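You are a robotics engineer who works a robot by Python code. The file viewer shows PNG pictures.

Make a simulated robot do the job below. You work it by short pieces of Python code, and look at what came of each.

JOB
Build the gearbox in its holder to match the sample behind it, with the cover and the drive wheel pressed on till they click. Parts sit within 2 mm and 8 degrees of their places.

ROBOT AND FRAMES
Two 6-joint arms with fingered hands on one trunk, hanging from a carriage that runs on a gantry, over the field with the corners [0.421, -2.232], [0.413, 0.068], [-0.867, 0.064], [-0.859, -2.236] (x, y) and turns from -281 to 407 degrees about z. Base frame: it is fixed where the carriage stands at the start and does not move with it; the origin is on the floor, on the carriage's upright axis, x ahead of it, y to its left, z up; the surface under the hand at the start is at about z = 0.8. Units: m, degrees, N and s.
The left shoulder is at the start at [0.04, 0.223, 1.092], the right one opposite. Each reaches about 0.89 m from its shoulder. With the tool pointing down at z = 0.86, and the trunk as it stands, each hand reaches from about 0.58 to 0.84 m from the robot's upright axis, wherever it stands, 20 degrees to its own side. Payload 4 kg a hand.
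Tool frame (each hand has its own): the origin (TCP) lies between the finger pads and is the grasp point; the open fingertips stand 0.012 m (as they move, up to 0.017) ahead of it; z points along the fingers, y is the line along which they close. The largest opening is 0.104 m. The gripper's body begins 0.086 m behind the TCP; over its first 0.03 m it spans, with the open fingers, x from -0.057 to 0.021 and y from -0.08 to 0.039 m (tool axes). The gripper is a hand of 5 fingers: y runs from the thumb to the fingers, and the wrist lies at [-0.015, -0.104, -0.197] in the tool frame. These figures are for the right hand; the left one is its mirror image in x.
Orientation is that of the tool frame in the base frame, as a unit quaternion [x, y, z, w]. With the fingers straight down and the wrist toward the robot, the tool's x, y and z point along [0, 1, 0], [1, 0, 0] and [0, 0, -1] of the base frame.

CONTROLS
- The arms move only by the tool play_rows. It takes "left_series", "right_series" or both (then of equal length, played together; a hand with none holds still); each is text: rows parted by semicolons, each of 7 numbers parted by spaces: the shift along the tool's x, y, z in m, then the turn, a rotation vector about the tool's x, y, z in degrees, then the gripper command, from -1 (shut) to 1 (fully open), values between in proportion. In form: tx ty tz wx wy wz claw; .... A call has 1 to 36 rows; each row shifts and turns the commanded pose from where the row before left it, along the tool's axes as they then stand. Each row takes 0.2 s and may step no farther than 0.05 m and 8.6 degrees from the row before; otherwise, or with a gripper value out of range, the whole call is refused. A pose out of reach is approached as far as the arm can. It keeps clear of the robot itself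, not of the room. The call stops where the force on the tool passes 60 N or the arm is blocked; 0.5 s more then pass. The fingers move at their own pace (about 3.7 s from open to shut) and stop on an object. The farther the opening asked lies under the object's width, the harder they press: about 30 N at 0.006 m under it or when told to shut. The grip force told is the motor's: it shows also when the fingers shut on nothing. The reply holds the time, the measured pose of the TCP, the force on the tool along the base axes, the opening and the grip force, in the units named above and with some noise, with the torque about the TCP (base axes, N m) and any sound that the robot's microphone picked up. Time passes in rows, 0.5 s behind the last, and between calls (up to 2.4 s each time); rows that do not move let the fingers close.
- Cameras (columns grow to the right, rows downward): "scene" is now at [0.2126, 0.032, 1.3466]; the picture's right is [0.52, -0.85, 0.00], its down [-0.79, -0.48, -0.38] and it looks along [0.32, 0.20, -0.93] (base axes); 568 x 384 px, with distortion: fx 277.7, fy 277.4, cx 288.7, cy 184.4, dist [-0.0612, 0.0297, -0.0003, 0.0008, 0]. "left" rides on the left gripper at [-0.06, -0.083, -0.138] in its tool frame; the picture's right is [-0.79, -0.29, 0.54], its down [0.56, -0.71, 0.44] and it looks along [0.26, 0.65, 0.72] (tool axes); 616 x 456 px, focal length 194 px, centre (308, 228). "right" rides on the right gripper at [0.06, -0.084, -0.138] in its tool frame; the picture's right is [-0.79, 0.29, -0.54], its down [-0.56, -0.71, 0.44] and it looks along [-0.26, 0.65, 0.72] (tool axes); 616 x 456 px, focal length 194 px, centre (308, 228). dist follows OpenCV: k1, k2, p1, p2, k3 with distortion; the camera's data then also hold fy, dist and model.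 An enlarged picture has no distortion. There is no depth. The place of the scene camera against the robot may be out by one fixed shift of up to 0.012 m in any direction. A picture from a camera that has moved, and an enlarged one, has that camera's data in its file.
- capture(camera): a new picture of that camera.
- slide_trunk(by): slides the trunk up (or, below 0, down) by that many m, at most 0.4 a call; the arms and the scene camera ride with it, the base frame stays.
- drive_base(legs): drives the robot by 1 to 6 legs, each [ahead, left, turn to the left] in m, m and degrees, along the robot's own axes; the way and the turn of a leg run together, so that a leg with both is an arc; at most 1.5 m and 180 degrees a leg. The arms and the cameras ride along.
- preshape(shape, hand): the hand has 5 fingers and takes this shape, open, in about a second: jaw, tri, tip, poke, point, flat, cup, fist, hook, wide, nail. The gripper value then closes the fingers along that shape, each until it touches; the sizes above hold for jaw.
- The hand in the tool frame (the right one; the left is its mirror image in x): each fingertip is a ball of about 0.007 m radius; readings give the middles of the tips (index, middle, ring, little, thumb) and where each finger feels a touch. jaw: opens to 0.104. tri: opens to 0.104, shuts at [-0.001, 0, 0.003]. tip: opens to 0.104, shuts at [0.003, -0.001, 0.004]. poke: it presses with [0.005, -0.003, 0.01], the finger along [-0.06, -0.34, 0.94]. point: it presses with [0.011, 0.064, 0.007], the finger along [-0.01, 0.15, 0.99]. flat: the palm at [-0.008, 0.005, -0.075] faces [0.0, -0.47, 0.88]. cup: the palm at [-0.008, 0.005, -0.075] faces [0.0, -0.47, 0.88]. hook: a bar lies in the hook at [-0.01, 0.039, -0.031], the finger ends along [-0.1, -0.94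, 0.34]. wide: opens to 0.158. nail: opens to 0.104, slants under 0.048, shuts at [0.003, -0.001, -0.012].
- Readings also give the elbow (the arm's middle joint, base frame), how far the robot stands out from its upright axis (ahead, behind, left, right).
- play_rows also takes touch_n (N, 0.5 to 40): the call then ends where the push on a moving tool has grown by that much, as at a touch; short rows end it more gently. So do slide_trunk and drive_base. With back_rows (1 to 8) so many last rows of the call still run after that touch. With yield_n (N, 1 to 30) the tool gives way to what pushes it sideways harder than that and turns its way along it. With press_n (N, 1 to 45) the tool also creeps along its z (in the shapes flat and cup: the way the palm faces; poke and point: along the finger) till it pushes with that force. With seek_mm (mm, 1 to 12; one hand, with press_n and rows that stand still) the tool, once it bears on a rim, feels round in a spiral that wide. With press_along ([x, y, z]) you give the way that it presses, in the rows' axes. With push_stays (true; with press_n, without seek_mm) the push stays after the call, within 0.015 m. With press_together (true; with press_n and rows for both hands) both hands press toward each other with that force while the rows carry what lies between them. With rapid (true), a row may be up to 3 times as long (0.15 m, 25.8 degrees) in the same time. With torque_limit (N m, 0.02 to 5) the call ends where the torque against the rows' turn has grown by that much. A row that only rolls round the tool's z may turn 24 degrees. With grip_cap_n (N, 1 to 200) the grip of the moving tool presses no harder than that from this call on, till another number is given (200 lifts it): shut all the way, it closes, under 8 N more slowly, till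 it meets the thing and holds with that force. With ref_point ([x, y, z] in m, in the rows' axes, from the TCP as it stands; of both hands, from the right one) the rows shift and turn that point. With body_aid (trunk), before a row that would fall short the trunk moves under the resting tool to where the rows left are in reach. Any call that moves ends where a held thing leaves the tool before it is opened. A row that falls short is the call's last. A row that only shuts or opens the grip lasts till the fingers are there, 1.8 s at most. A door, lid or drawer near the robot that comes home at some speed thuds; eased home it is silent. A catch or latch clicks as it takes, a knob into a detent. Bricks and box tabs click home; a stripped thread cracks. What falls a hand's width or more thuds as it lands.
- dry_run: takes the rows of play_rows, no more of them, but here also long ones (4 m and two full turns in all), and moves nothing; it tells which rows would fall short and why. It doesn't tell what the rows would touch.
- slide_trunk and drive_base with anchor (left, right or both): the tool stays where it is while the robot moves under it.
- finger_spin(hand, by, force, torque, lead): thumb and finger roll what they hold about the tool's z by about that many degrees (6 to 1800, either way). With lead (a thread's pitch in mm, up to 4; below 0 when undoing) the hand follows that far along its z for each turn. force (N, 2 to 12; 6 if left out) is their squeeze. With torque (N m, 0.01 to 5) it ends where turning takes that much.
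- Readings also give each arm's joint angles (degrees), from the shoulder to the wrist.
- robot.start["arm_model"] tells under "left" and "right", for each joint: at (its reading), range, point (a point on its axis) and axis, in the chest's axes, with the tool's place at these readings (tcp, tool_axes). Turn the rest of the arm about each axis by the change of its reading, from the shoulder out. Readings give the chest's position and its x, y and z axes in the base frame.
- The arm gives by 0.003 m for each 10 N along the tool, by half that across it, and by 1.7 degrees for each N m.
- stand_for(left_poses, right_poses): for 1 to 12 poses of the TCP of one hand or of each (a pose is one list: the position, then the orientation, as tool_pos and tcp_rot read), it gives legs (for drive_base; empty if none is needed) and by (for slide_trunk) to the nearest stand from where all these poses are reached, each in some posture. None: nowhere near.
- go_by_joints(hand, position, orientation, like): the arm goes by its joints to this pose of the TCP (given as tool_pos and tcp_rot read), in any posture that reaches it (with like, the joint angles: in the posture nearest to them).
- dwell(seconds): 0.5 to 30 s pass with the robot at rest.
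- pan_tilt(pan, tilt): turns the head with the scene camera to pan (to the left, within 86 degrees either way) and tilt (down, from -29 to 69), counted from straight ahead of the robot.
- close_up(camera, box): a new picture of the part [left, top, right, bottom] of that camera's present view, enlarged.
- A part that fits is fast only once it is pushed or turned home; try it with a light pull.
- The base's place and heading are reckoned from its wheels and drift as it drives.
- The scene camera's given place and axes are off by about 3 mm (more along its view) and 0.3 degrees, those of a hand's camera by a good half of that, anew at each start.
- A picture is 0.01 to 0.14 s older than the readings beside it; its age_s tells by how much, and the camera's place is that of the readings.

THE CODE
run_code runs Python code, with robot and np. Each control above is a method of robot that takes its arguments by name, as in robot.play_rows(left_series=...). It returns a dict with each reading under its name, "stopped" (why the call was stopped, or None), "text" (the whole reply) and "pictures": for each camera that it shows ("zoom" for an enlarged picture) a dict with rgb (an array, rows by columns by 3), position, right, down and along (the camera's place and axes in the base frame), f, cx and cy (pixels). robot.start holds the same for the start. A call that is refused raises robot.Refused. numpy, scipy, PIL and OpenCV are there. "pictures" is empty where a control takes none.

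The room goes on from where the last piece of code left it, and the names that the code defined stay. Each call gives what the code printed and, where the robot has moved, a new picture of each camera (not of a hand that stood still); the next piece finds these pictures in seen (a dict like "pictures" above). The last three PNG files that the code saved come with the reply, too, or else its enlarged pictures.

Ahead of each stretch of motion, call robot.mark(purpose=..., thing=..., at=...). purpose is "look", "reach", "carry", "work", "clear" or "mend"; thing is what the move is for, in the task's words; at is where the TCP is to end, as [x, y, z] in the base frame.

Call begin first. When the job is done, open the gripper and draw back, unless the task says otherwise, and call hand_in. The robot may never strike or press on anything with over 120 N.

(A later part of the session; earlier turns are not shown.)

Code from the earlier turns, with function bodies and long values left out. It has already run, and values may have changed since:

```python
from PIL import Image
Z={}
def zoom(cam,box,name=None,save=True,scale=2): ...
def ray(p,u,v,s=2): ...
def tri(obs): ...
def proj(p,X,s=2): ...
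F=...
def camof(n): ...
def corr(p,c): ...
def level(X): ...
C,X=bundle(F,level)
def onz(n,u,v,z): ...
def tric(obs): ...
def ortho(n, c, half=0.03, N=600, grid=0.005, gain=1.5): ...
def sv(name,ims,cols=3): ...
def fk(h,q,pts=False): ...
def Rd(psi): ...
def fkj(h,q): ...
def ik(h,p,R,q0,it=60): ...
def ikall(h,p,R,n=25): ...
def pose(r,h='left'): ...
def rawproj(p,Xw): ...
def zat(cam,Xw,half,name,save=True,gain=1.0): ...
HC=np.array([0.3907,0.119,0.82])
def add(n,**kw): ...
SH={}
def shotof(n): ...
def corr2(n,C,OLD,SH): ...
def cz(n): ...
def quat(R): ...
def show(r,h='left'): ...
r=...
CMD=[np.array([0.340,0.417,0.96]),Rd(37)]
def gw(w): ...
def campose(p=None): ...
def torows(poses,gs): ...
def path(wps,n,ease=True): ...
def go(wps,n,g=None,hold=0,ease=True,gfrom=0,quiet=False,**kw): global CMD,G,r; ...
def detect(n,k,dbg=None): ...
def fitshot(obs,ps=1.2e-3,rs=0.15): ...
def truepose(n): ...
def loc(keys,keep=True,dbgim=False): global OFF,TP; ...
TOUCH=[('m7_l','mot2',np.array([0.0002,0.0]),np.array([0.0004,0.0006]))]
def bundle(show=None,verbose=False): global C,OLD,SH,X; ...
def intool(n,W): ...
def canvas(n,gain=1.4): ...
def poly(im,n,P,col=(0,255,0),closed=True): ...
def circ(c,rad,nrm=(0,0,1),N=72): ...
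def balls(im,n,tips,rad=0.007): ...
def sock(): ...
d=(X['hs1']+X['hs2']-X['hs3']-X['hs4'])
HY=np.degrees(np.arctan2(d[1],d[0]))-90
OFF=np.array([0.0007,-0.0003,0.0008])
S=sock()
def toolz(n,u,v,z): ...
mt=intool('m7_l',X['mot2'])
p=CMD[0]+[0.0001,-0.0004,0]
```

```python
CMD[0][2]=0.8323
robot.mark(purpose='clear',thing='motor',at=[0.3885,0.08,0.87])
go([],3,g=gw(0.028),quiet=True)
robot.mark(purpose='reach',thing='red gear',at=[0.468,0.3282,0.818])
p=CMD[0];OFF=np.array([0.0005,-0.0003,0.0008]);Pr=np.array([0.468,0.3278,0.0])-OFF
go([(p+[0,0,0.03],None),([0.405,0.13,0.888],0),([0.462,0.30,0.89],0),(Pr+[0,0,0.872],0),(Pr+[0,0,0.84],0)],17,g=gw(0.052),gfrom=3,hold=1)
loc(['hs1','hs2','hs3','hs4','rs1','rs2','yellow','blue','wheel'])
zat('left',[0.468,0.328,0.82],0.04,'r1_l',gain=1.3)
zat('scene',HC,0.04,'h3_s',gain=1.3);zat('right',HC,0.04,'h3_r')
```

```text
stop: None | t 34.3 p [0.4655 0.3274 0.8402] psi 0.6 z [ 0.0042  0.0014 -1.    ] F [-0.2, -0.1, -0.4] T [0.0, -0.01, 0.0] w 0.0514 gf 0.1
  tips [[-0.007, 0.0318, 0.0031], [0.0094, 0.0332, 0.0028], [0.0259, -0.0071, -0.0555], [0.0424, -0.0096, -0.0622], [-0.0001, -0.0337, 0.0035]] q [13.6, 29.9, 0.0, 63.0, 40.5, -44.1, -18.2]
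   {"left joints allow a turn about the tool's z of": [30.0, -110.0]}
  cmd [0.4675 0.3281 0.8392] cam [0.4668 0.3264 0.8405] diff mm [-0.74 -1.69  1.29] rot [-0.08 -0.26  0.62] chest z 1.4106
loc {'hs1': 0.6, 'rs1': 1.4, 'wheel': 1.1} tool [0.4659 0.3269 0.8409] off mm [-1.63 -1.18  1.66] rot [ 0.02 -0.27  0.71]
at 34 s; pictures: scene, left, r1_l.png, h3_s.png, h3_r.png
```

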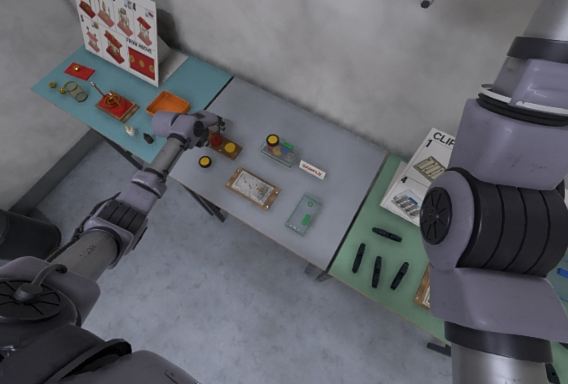

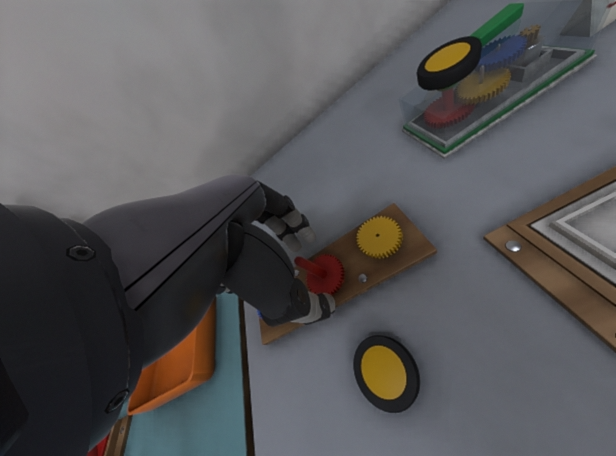

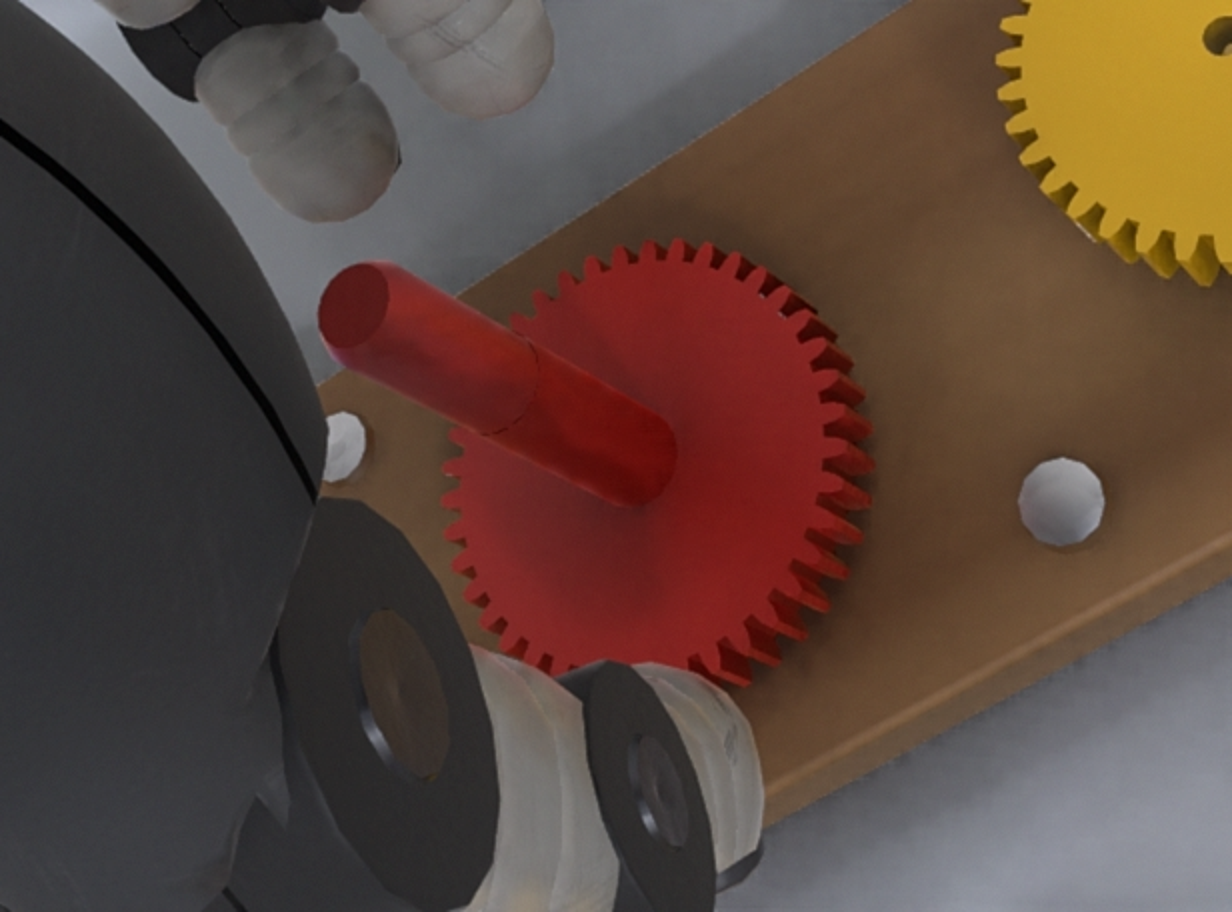

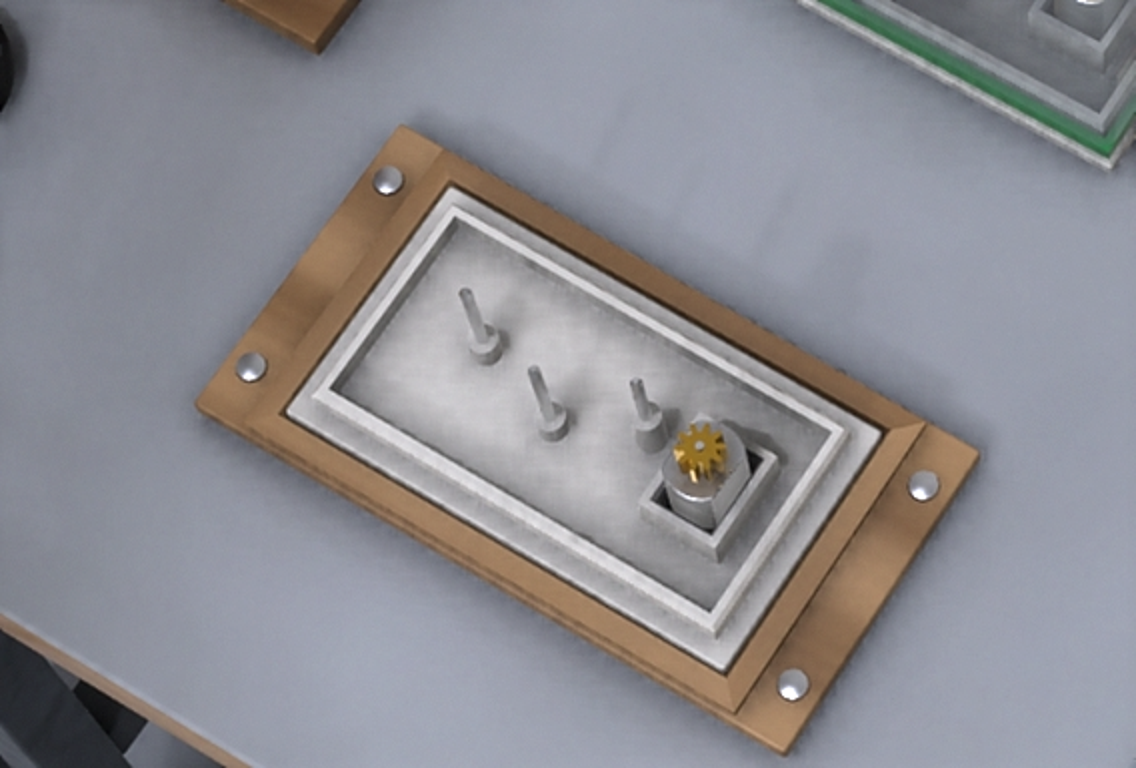

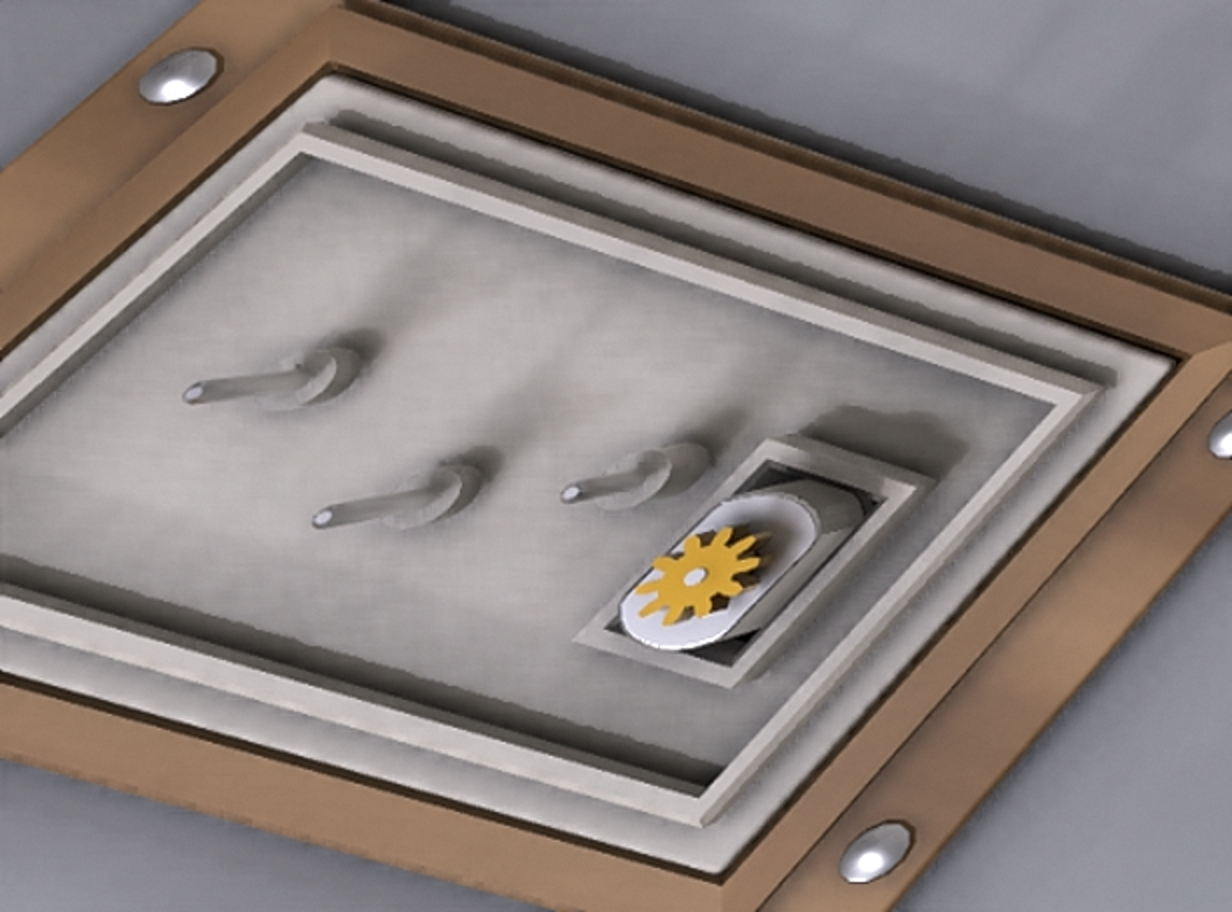

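```python
zat('left',X['yellow'],0.03,'y1_l');print(proj(cz('y1_l'),X['yellow']))
zoom('left',[395,0,605,160],'sam1_l',False);Image.fromarray(canvas('sam1_l',1.8)).save('sam1_l.png')
add('r1_l',redtop=(353,305))
add('h3_r',hs1=(181,76),hs4=(877,852),pin1=(192,394),pin2=(322,517),pin3=(570,494),wi1=(299,151),wi3=(699,797),wi4=(1056,402),motin=(695,576))
add('h3_s',hs1=(388,180),hs2=(251,367),hs3=(924,486),hs4=(793,685),pin1=(465,290),pin2=(534,368),pin3=(636,380),motin=(699,446))
print(tric([('g3_l',1111,119),('g4_l',1159,197),('g6_l',1157,113),('low_r',372,215)]))
print(tric(F['redtop']),tric(F['motin']))
rt=tric(F['redtop'])[0]
im=canvas('r1_l')
for z,col in ((0.8145,(0,255,0)),(0.8085,(0,255,255))): poly(im,'r1_l',circ([rt[0],rt[1],z],0.021),col)
poly(im,'r1_l',circ([rt[0],rt[1],0.8145],0.0045));poly(im,'r1_l',circ(rt,0.003))
Image.fromarray(im).save('o1.png')
```

```text
[585.7805 444.1053]
(array([0.4989, 0.2336, 0.8065]), [0.08, 0.14, 0.34, 0.17])
(array([0.4678, 0.3283, 0.8583]), [0.2, 0.43, 0.07, 0.1, 0.42, 0.91, 0.35, 0.31]) (array([0.3885, 0.0819, 0.8451]), [0.41, 0.41])
at 34 s; pictures: y1_l.png, sam1_l.png, o1.png
```

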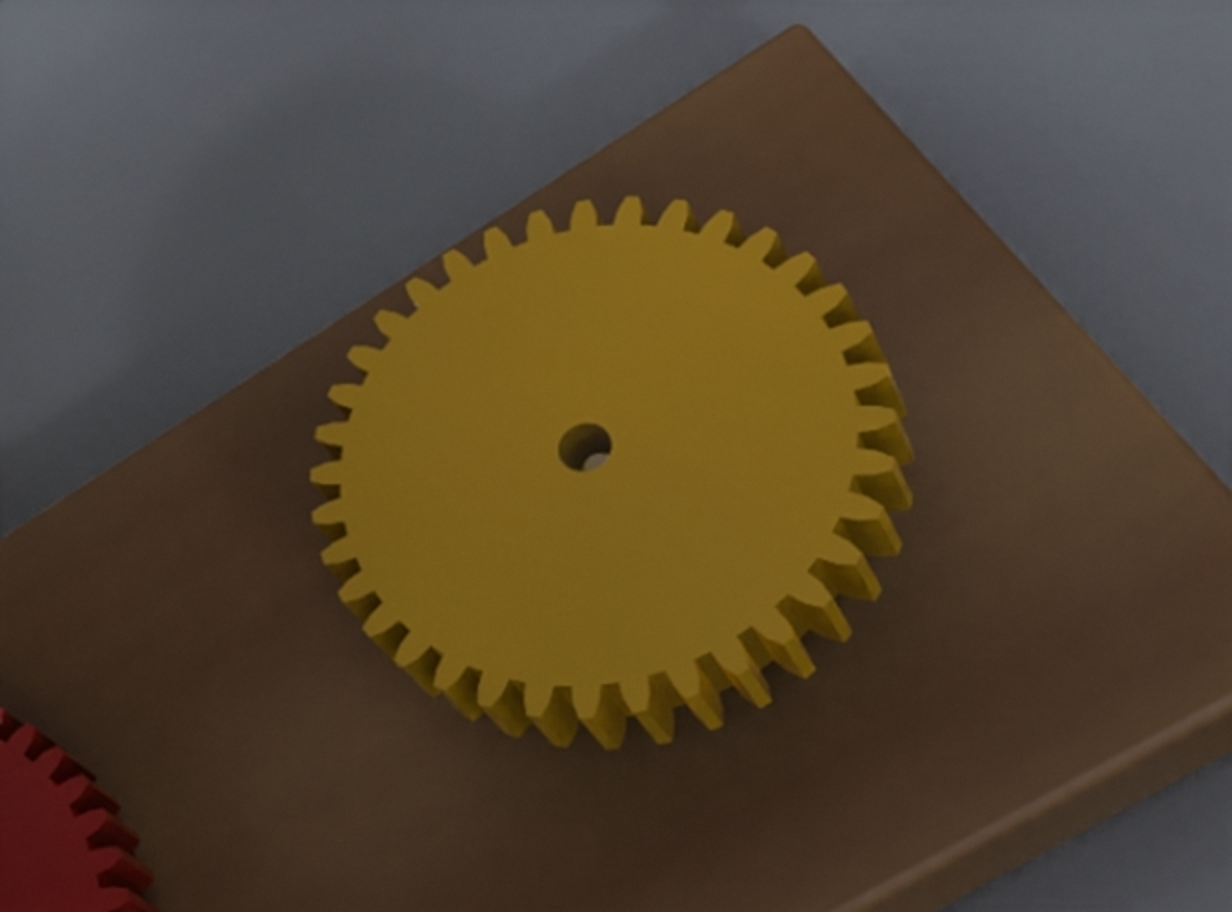

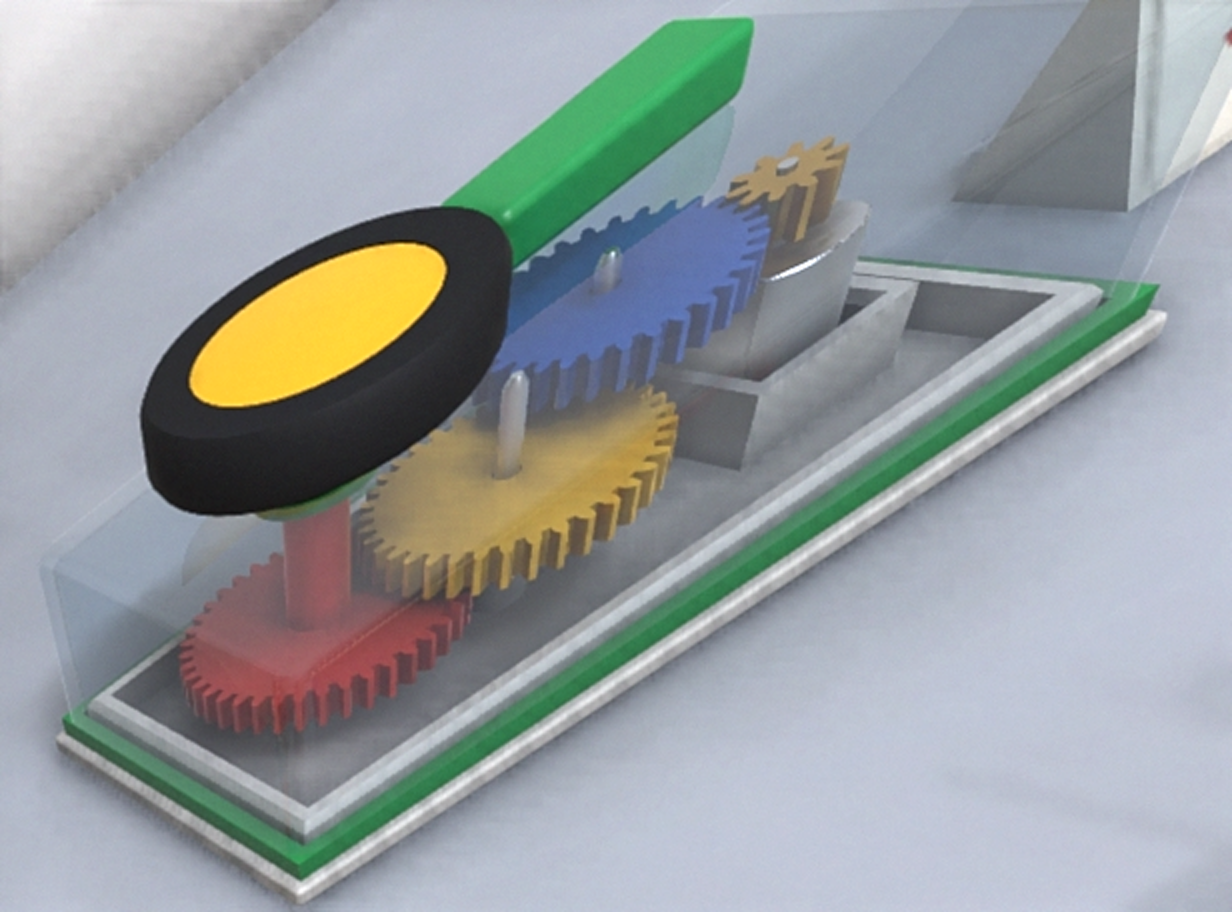

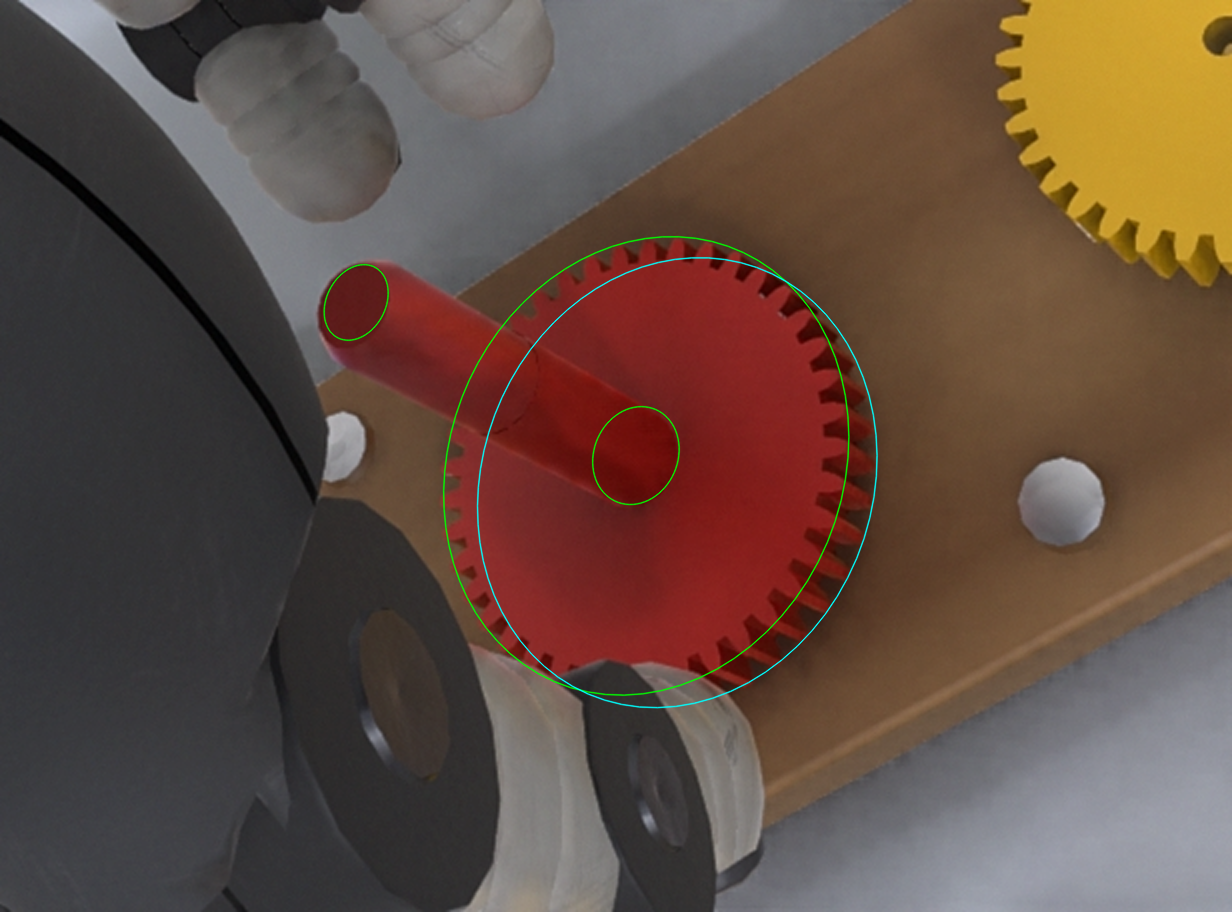

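```python
add('y1_l',yellow=(585,447))
add('sam1_l',S_pin2=(518,374),S_pin3=(612,250),S_mot=(788,161),S_wi2=(305,805))
bundle(['blue','yellow','redtop','wheel','rs1','hs1','hs2','hs3','hs4','pin1','pin2','pin3','motin','S_pin3','S_mot','S_wheel'])
TP=truepose('r1_l');OFF=TP[0]-CMD[0];print(OFF)
Pg=np.array([X['redtop'][0]-0.0003,X['redtop'][1]-0.0007,X['redtop'][2]-0.0412]);print(Pg)
robot.mark(purpose='reach',thing='red gear',at=Pg.tolist())
go([(Pg-OFF+[0,0,0.012],None),(Pg-OFF,None)],6,hold=1,touch_n=4)
```

```text
scene [-5.9154 -1.0805 -1.3022] [ 0.1636  0.1995 -0.0282]
left [ 1.0822 -0.3162 -2.9489] [-0.2072 -0.0062  0.0405]
right [-0.0087  0.1747 -0.0372] [-0.0037  0.0933  0.0136]
old [-0.0006 -0.0004 -0.0005] cost 119.2719864427783
blue [0.4677 0.3923 0.8254] [0.3, 0.2, 0.2, 0.4, 1.0, 0.4, 0.4]
yellow [0.4684 0.2643 0.823 ] [1.0, 0.7, 0.5, 0.3, 0.5, 0.4, 0.4, 0.5, 1.9]
redtop [0.4678 0.3281 0.8582] [1.4, 1.4, 0.1, 0.6, 1.6, 3.6, 1.6, 0.8]
wheel [0.3824 0.3135 0.8123] [1.2, 2.0, 0.7, 2.3, 1.4, 2.1, 2.5, 2.8, 0.8, 1.3]
rs1 [0.4472 0.2963 0.8092] [0.9, 0.8, 0.2, 0.6, 0.3, 1.2, 3.5, 0.3, 1.2, 1.2]
hs1 [0.4177 0.196  0.8068] [0.2, 1.2, 1.6, 0.7, 1.2, 0.5, 1.4, 0.7, 0.5, 0.7, 1.0, 3.0, 4.3]
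hs2 [0.3597 0.1958 0.8067] [0.7, 0.9, 1.5, 0.5, 1.0, 0.2, 0.2, 3.0]
hs3 [0.4185 0.04   0.8068] [0.8, 0.4, 0.7, 0.9, 0.4, 0.9, 1.2, 3.3]
hs4 [0.3606 0.0397 0.8067] [1.4, 0.6, 1.5, 2.1, 0.3, 0.5, 0.3, 1.5, 3.7]
pin1 [0.3918 0.1478 0.8471] [0.3, 1.4, 1.1, 0.9, 0.6, 4.1]
pin2 [0.384  0.1231 0.8471] [0.2, 1.9, 1.1, 1.0, 1.0, 3.7]
pin3 [0.3938 0.1013 0.8471] [0.6, 0.4, 2.0, 0.8, 1.4, 3.8]
motin [0.3891 0.081  0.844 ] [1.5, 3.2]
S_pin3 [0.554  0.092  0.8405] [0.4, 0.8, 0.6, 0.6]
S_mot [0.5492 0.0715 0.8377] [0.6, 0.1, 0.2, 0.7]
S_wheel [0.5517 0.1386 0.8652] [1.9, 1.3, 0.6]
[-0.0013 -0.0014  0.0013]
[0.4675 0.3274 0.817 ]
stop: None | t 35.9 p [0.4672 0.3284 0.8179] psi 0.6 z [ 0.0042  0.0014 -1.    ] F [-0.7, -0.5, 0.1] T [-0.02, 0.02, 0.03] w 0.0516 gf 0.1
  tips [[-0.007, 0.0318, 0.0031], [0.0094, 0.0332, 0.0028], [0.0259, -0.0071, -0.0555], [0.0424, -0.0096, -0.0622], [-0.0001, -0.0337, 0.0035]] q [16.7, 28.4, 0.0, 55.5, 42.3, -40.7, -23.5]
   {'left_touch': [None, None, None, None, [-0.0002, -0.0311, 0.0091]], "left joints allow a turn about the tool's z of": [20.0, -100.0]}
  cmd [0.4688 0.3288 0.8157] cam [0.4687 0.3281 0.8186] diff mm [-0.09 -0.78  2.88] rot [ 0.09 -0.29  0.57] chest z 1.4106
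at 36 s; pictures: scene, left
```

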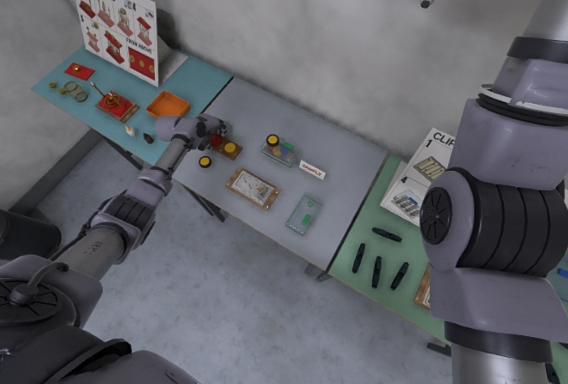

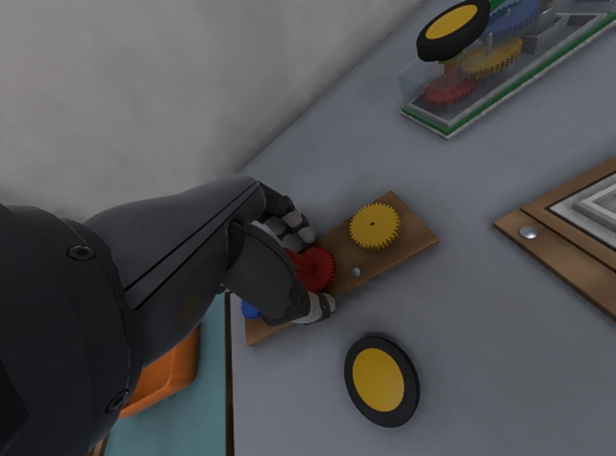

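```python
def shotof(n): return (camof(n),)+tuple(np.round(Z[n]['position'],4))+tuple(np.round(Z[n]['along'],4))
old=dict(SH);SH={shotof(n):old[k] for n in Z for k in [(camof(n),)+tuple(np.round(Z[n]['position'],3))] if k in old}
loc(['hs1','hs2','rs1','yellow','wheel'])
print((X['redtop']-[0,0,0.044]-TP[0])@TP[1])
dp=Pg+[0,0,0.0007]-TP[0];print(dp)
```

```text
loc {'hs1': 0.1, 'rs1': 0.0, 'wheel': 0.2} tool [0.4682 0.3285 0.8178] off mm [-0.57 -0.35  2.09] rot [ 0.1  -0.27  0.65]
[-0.0003 -0.0004  0.0036]
[-0.0007 -0.001  -0.0001]
at 36 s; pictures: 173_zoom.png, 175_zoom.png, 177_zoom.png
```

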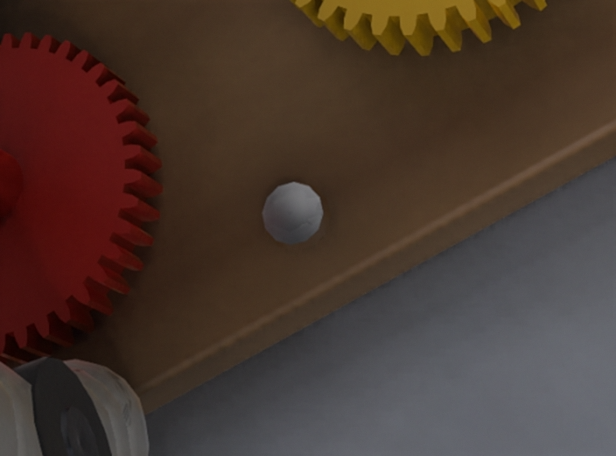

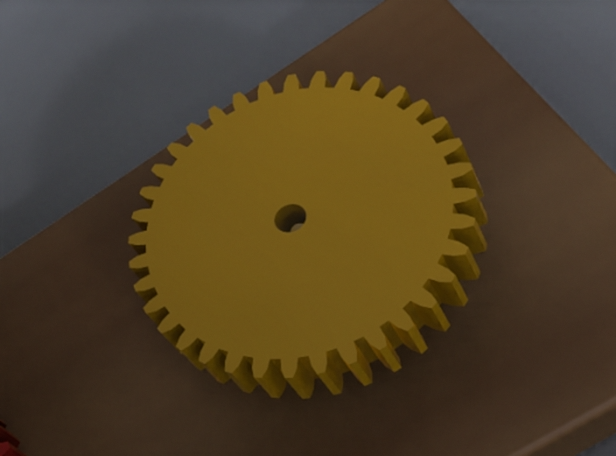

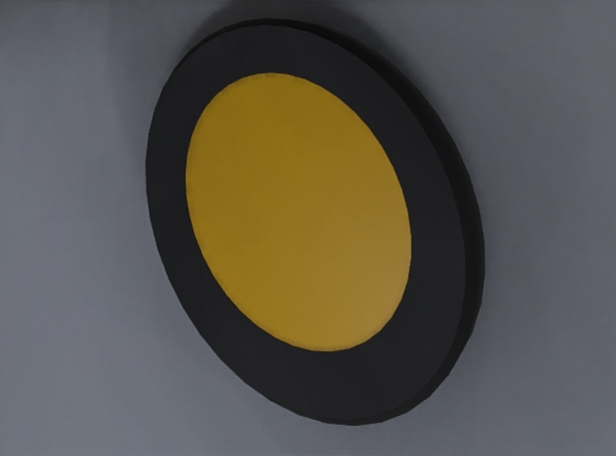

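```python
go([(CMD[0]+[-0.0004,-0.0008,0],None)],1,g=-1,hold=4,grip_cap_n=10)
loc(['hs1','hs2','rs1','wheel'])
zat('left',TP[0]+[0,0,0.006],0.036,'r2_l',gain=1.5);print(proj(cz('r2_l'),X['redtop']))
```

```text
stop: None | t 38.0 p [0.467  0.3272 0.8181] psi 0.2 z [ 0.0085  0.0028 -1.    ] F [-0.7, -0.5, 4.7] T [-0.02, -0.04, 0.12] w 0.0422 gf 10.2
  tips [[-0.0078, 0.0282, 0.004], [0.0107, 0.0312, 0.0041], [0.0271, -0.005, -0.0649], [0.042, -0.0087, -0.0686], [0.0003, -0.0291, 0.0026]] q [16.3, 28.5, 0.0, 56.1, 42.6, -40.8, -23.6]
   {'left_mean force': [0.16, -0.09, 4.32], 'left_touch': [[-0.0111, 0.0288, 0.0114], [0.0096, 0.0287, 0.0109], None, None, [0.0058, -0.0298, 0.0107]], 'right_mean force': [0.26, -0.22, 0.0], "left joints allow a turn about the tool's z of": [20.0, -100.0]}
  cmd [0.4684 0.328  0.8157] cam [0.4672 0.3294 0.8204] diff mm [-1.16  1.34  4.63] rot [ 0.03 -0.5   0.26] chest z 1.4106
loc {'hs1': 0.3, 'rs1': 0.4, 'wheel': 0.3} tool [0.4677 0.3287 0.8187] off mm [-0.73  0.7   2.98] rot [ 0.03 -0.51  0.33]
[321.0149 291.4911]
at 38 s; pictures: scene, left, r2_l.png
```

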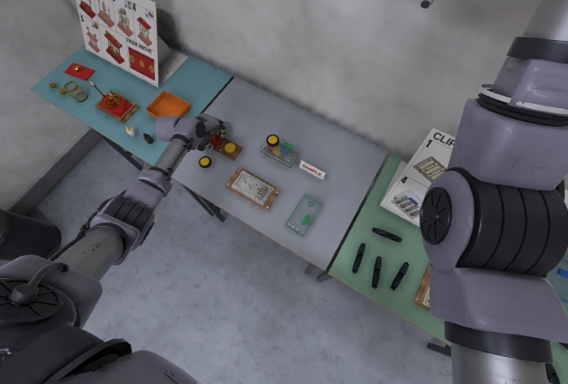

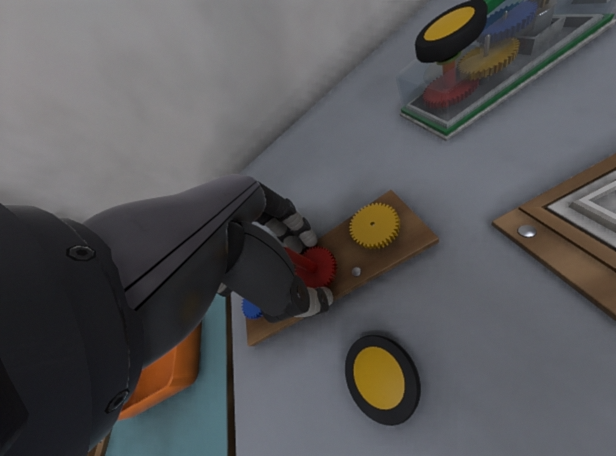

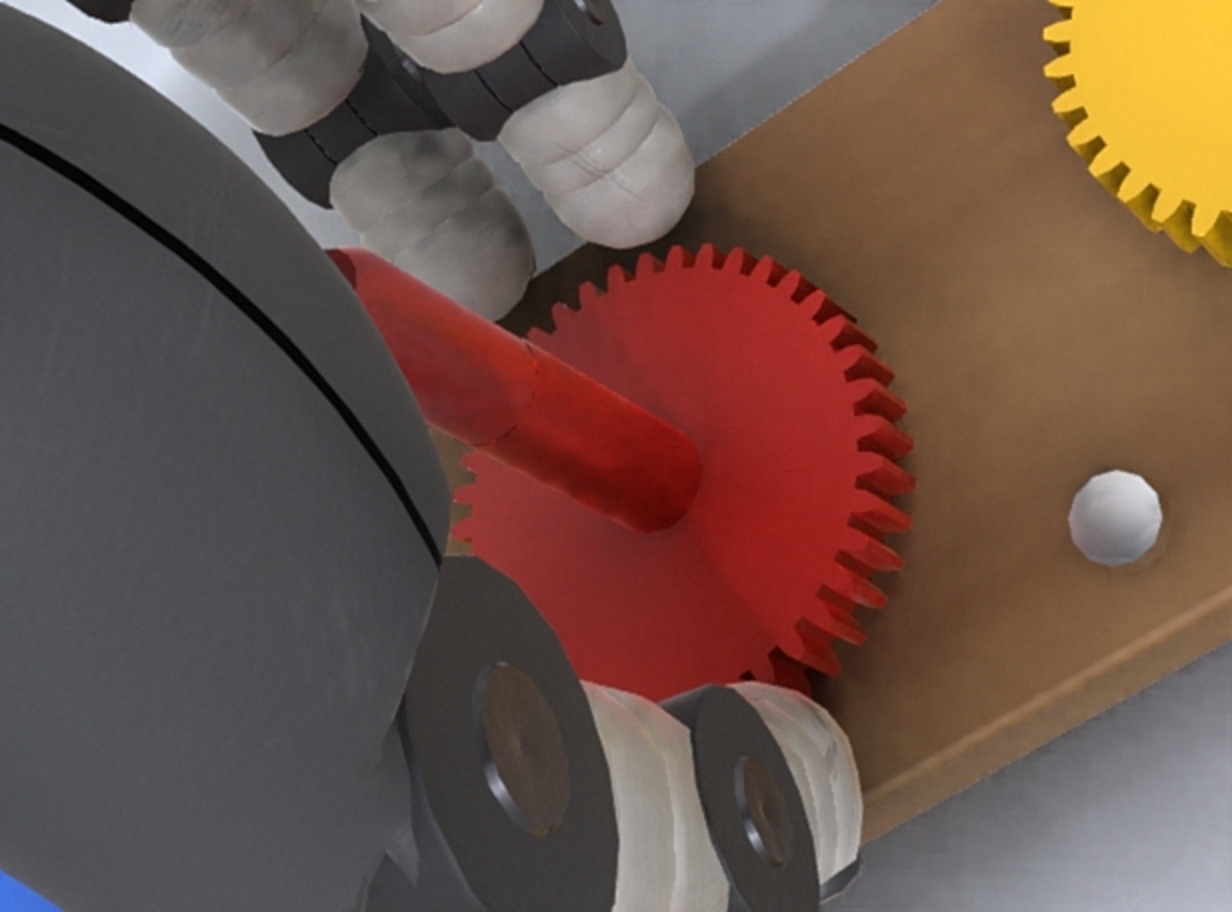

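```python
go([(CMD[0]+[0,-0.0004,0.0013],None)],1,g=-1,hold=3,grip_cap_n=12)
loc(['hs1','hs2','rs1','wheel'])
zat('left',TP[0]+[0,0,0.006],0.036,'r3_l',gain=1.5)
```

```text
stop: None | t 38.9 p [0.4666 0.3271 0.8183] psi 0.3 z [ 0.0085  0.0029 -1.    ] F [0.6, 2.0, -0.3] T [0.01, -0.08, 0.11] w 0.0408 gf 12.1
  tips [[-0.0078, 0.0282, 0.004], [0.0107, 0.0312, 0.0041], [0.0271, -0.0037, -0.0644], [0.0433, -0.0067, -0.0708], [0.0003, -0.0281, 0.0028]] q [16.1, 28.5, 0.0, 56.4, 42.4, -40.8, -23.3]
   {'left_mean force': [1.57, 1.78, 0.05], 'left_touch': [[-0.0109, 0.0292, 0.0127], [0.0097, 0.0302, 0.0122], None, None, [0.0062, -0.0308, 0.0115]], 'right_mean force': [-0.32, -0.06, 0.03], "left joints allow a turn about the tool's z of": [30.0, -100.0]}
  cmd [0.4684 0.3276 0.817 ] cam [0.4668 0.3294 0.8206] diff mm [-1.61  1.75  3.59] rot [ 0.08 -0.5   0.33] chest z 1.4105
loc {'hs1': 0.3, 'rs1': 0.3, 'wheel': 0.3} tool [0.4672 0.3287 0.8189] off mm [-1.16  1.03  1.88] rot [ 0.08 -0.52  0.39]
at 39 s; pictures: scene, r3_l.png
```

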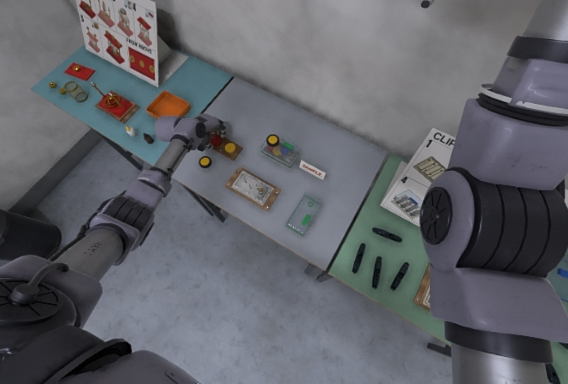

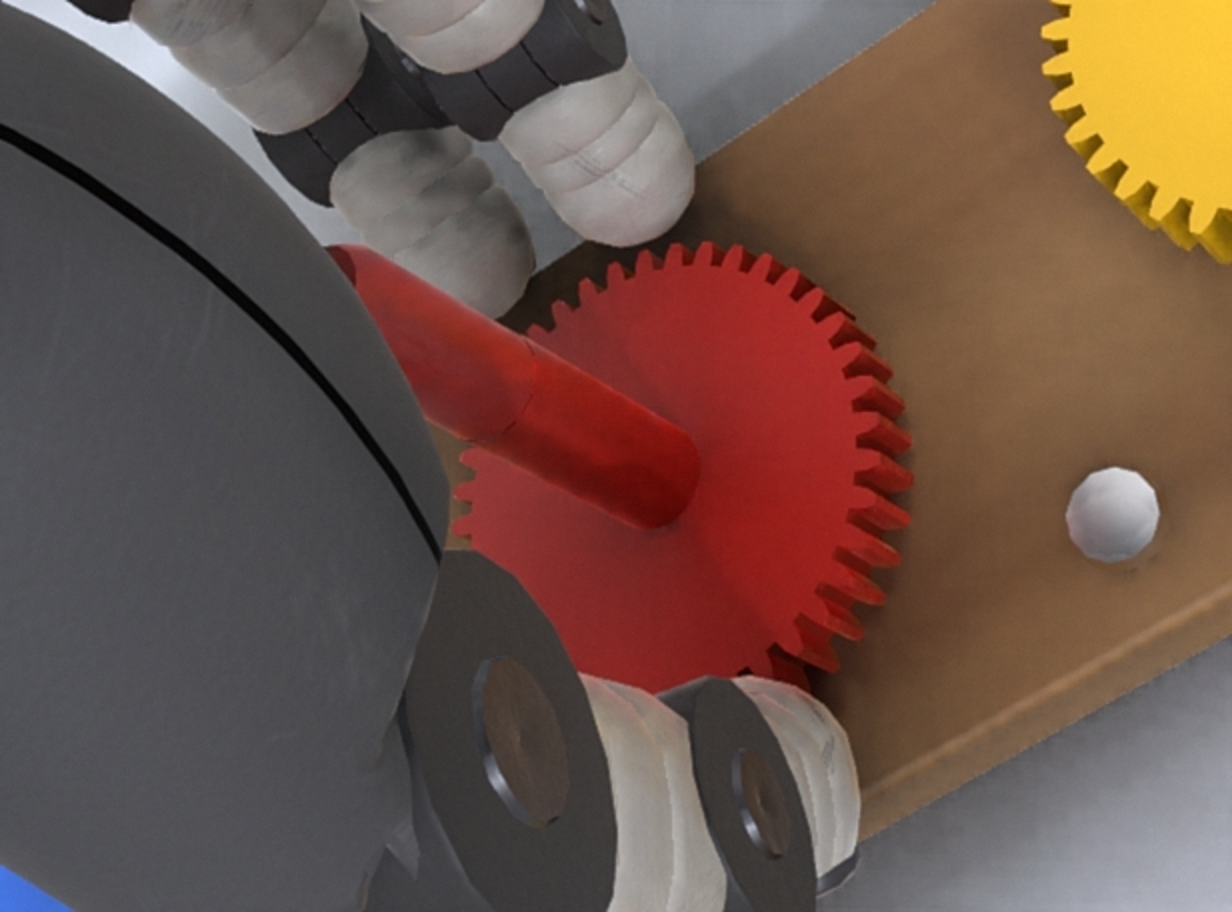

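```python
go([(CMD[0]+[0,0.0003,0.0019],None)],2,g=-1,hold=4,grip_cap_n=5)
loc(['hs1','hs2','rs1','wheel'])
zat('left',TP[0]+[0,0,0.006],0.036,'r3_l',gain=1.5)
```

```text
stop: None | t 40.6 p [0.4652 0.3268 0.8203] psi 0.1 z [ 0.0028  0.     -1.    ] F [-1.2, -0.2, 1.7] T [0.02, 0.02, -0.01] w 0.0325 gf 5.3
  tips [[-0.0075, 0.0235, 0.004], [0.0092, 0.0243, 0.004], [0.0271, -0.0067, -0.0629], [0.0416, -0.0082, -0.0682], [-0.0009, -0.0223, 0.0022]] q [15.7, 28.7, 0.0, 57.4, 42.2, -41.4, -22.8]
   {'left_mean force': [-0.47, -0.23, 0.89], 'left_touch': [[-0.0045, 0.0192, 0.007], [0.0082, 0.0198, 0.0067], None, None, [0.0007, -0.0175, 0.0069]], 'right_mean force': [0.01, -0.12, 0.34], "left joints allow a turn about the tool's z of": [30.0, -100.0]}
  cmd [0.4684 0.3279 0.8189] cam [0.4674 0.3265 0.8214] diff mm [-0.97 -1.4   2.51] rot [-0.01 -0.24  0.17] chest z 1.4106
loc {'hs1': 0.2, 'rs1': 0.3, 'wheel': 0.3} tool [0.4664 0.3269 0.8209] off mm [-1.96 -1.01  1.95] rot [ 0.03 -0.23  0.2 ]
at 41 s; pictures: scene, left, r3_l.png
```

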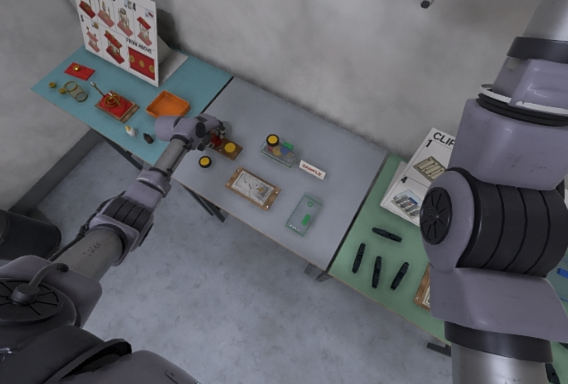

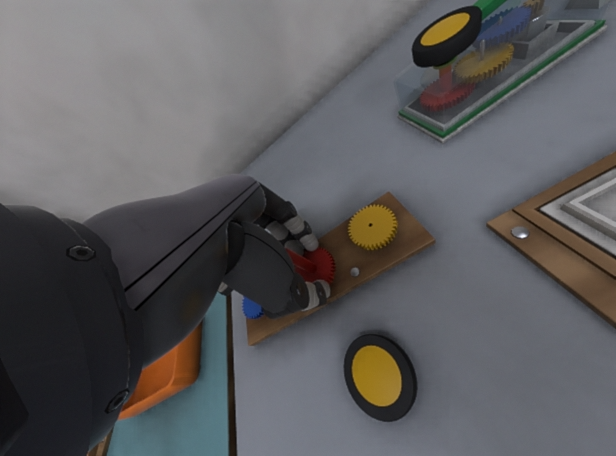

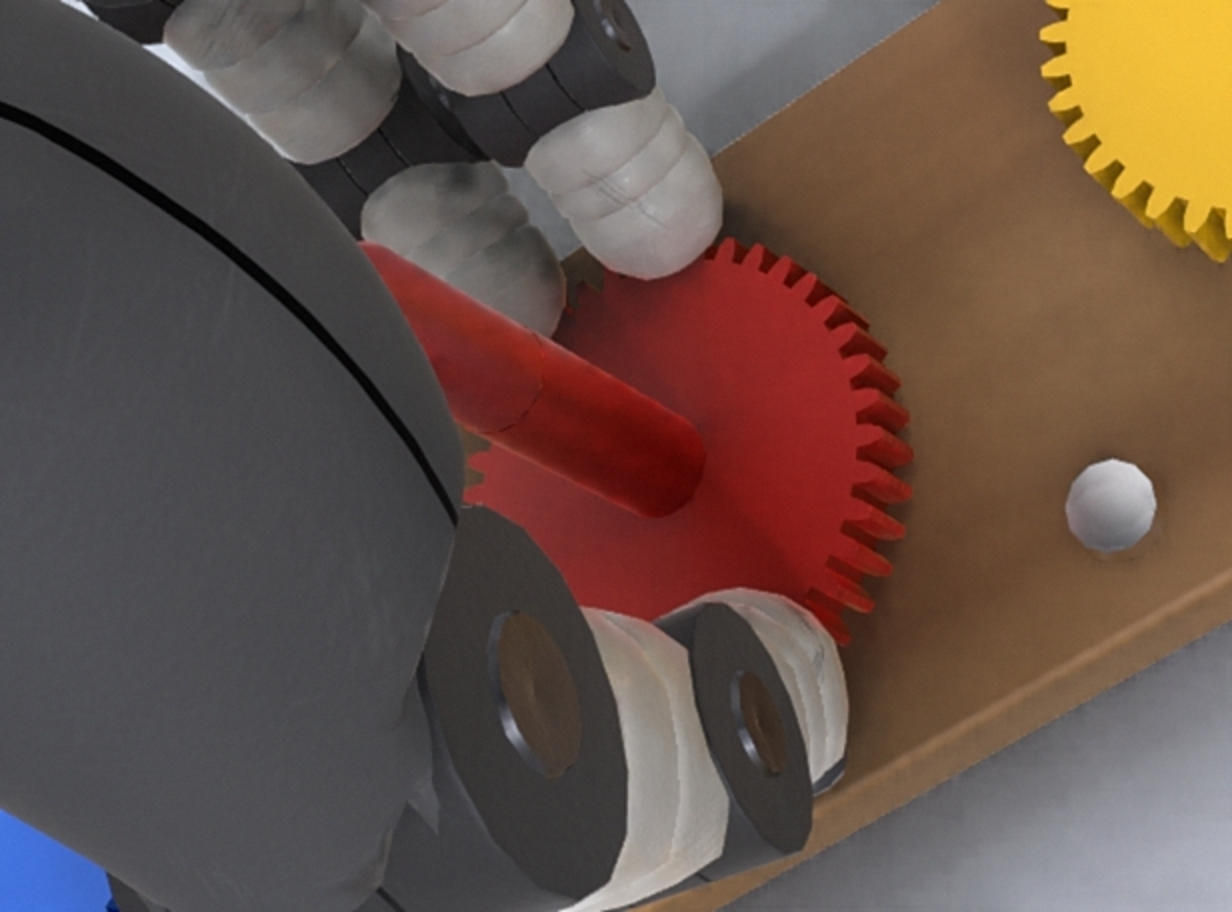

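```python
robot.mark(purpose='mend',thing='red gear',at=[0.4661,0.3267,0.830])
go([],2,g=gw(0.039),quiet=True)
go([(CMD[0]+[-0.0002,-0.0002,0.009],None)],3,g=-1,gfrom=2,hold=6,grip_cap_n=6)
loc(['hs1','hs2','rs1','wheel'])
zat('left',TP[0]+[0,0,-0.002],0.036,'r4_l',gain=1.5);print(proj(cz('r4_l'),X['redtop']),(X['redtop']-TP[0])@TP[1])
```

```text
stop: None | t 44.4 p [0.4664 0.3273 0.8297] psi 0.1 z [ 0.0042  0.0014 -1.    ] F [0.2, -0.5, 0.2] T [-0.01, 0.0, 0.01] w 0.0 gf 4.2
  tips [[-0.0057, 0.0082, 0.0038], [0.0102, 0.0035, 0.0041], [0.0259, -0.0064, -0.0589], [0.0418, -0.0097, -0.0638], [-0.0001, -0.0083, 0.0027]] q [14.7, 29.2, 0.0, 59.9, 41.6, -42.5, -21.1]
   {'left_mean force': [-0.04, 0.02, -0.09], 'left_touch': [[-0.0034, 0.0039, 0.0032], [0.0048, 0.0015, 0.0038], None, None, [0.0008, -0.0031, 0.0028]], 'right_mean force': [-0.03, 0.05, -0.16], "left joints allow a turn about the tool's z of": [30.0, -100.0]}
  cmd [0.4682 0.3277 0.8279] cam [0.4677 0.3278 0.8286] diff mm [-0.51  0.1   0.7 ] rot [ 0.09 -0.3   0.14] chest z 1.4106
loc {'hs1': 0.0, 'rs1': 0.3, 'wheel': 0.4} tool [0.466  0.3269 0.8289] off mm [-2.14 -0.85  0.98] rot [ 0.06 -0.27  0.2 ]
[339.3729 298.2801] [ 0.0013  0.0019 -0.0293]
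at 44 s; pictures: scene, left, r4_l.png
```

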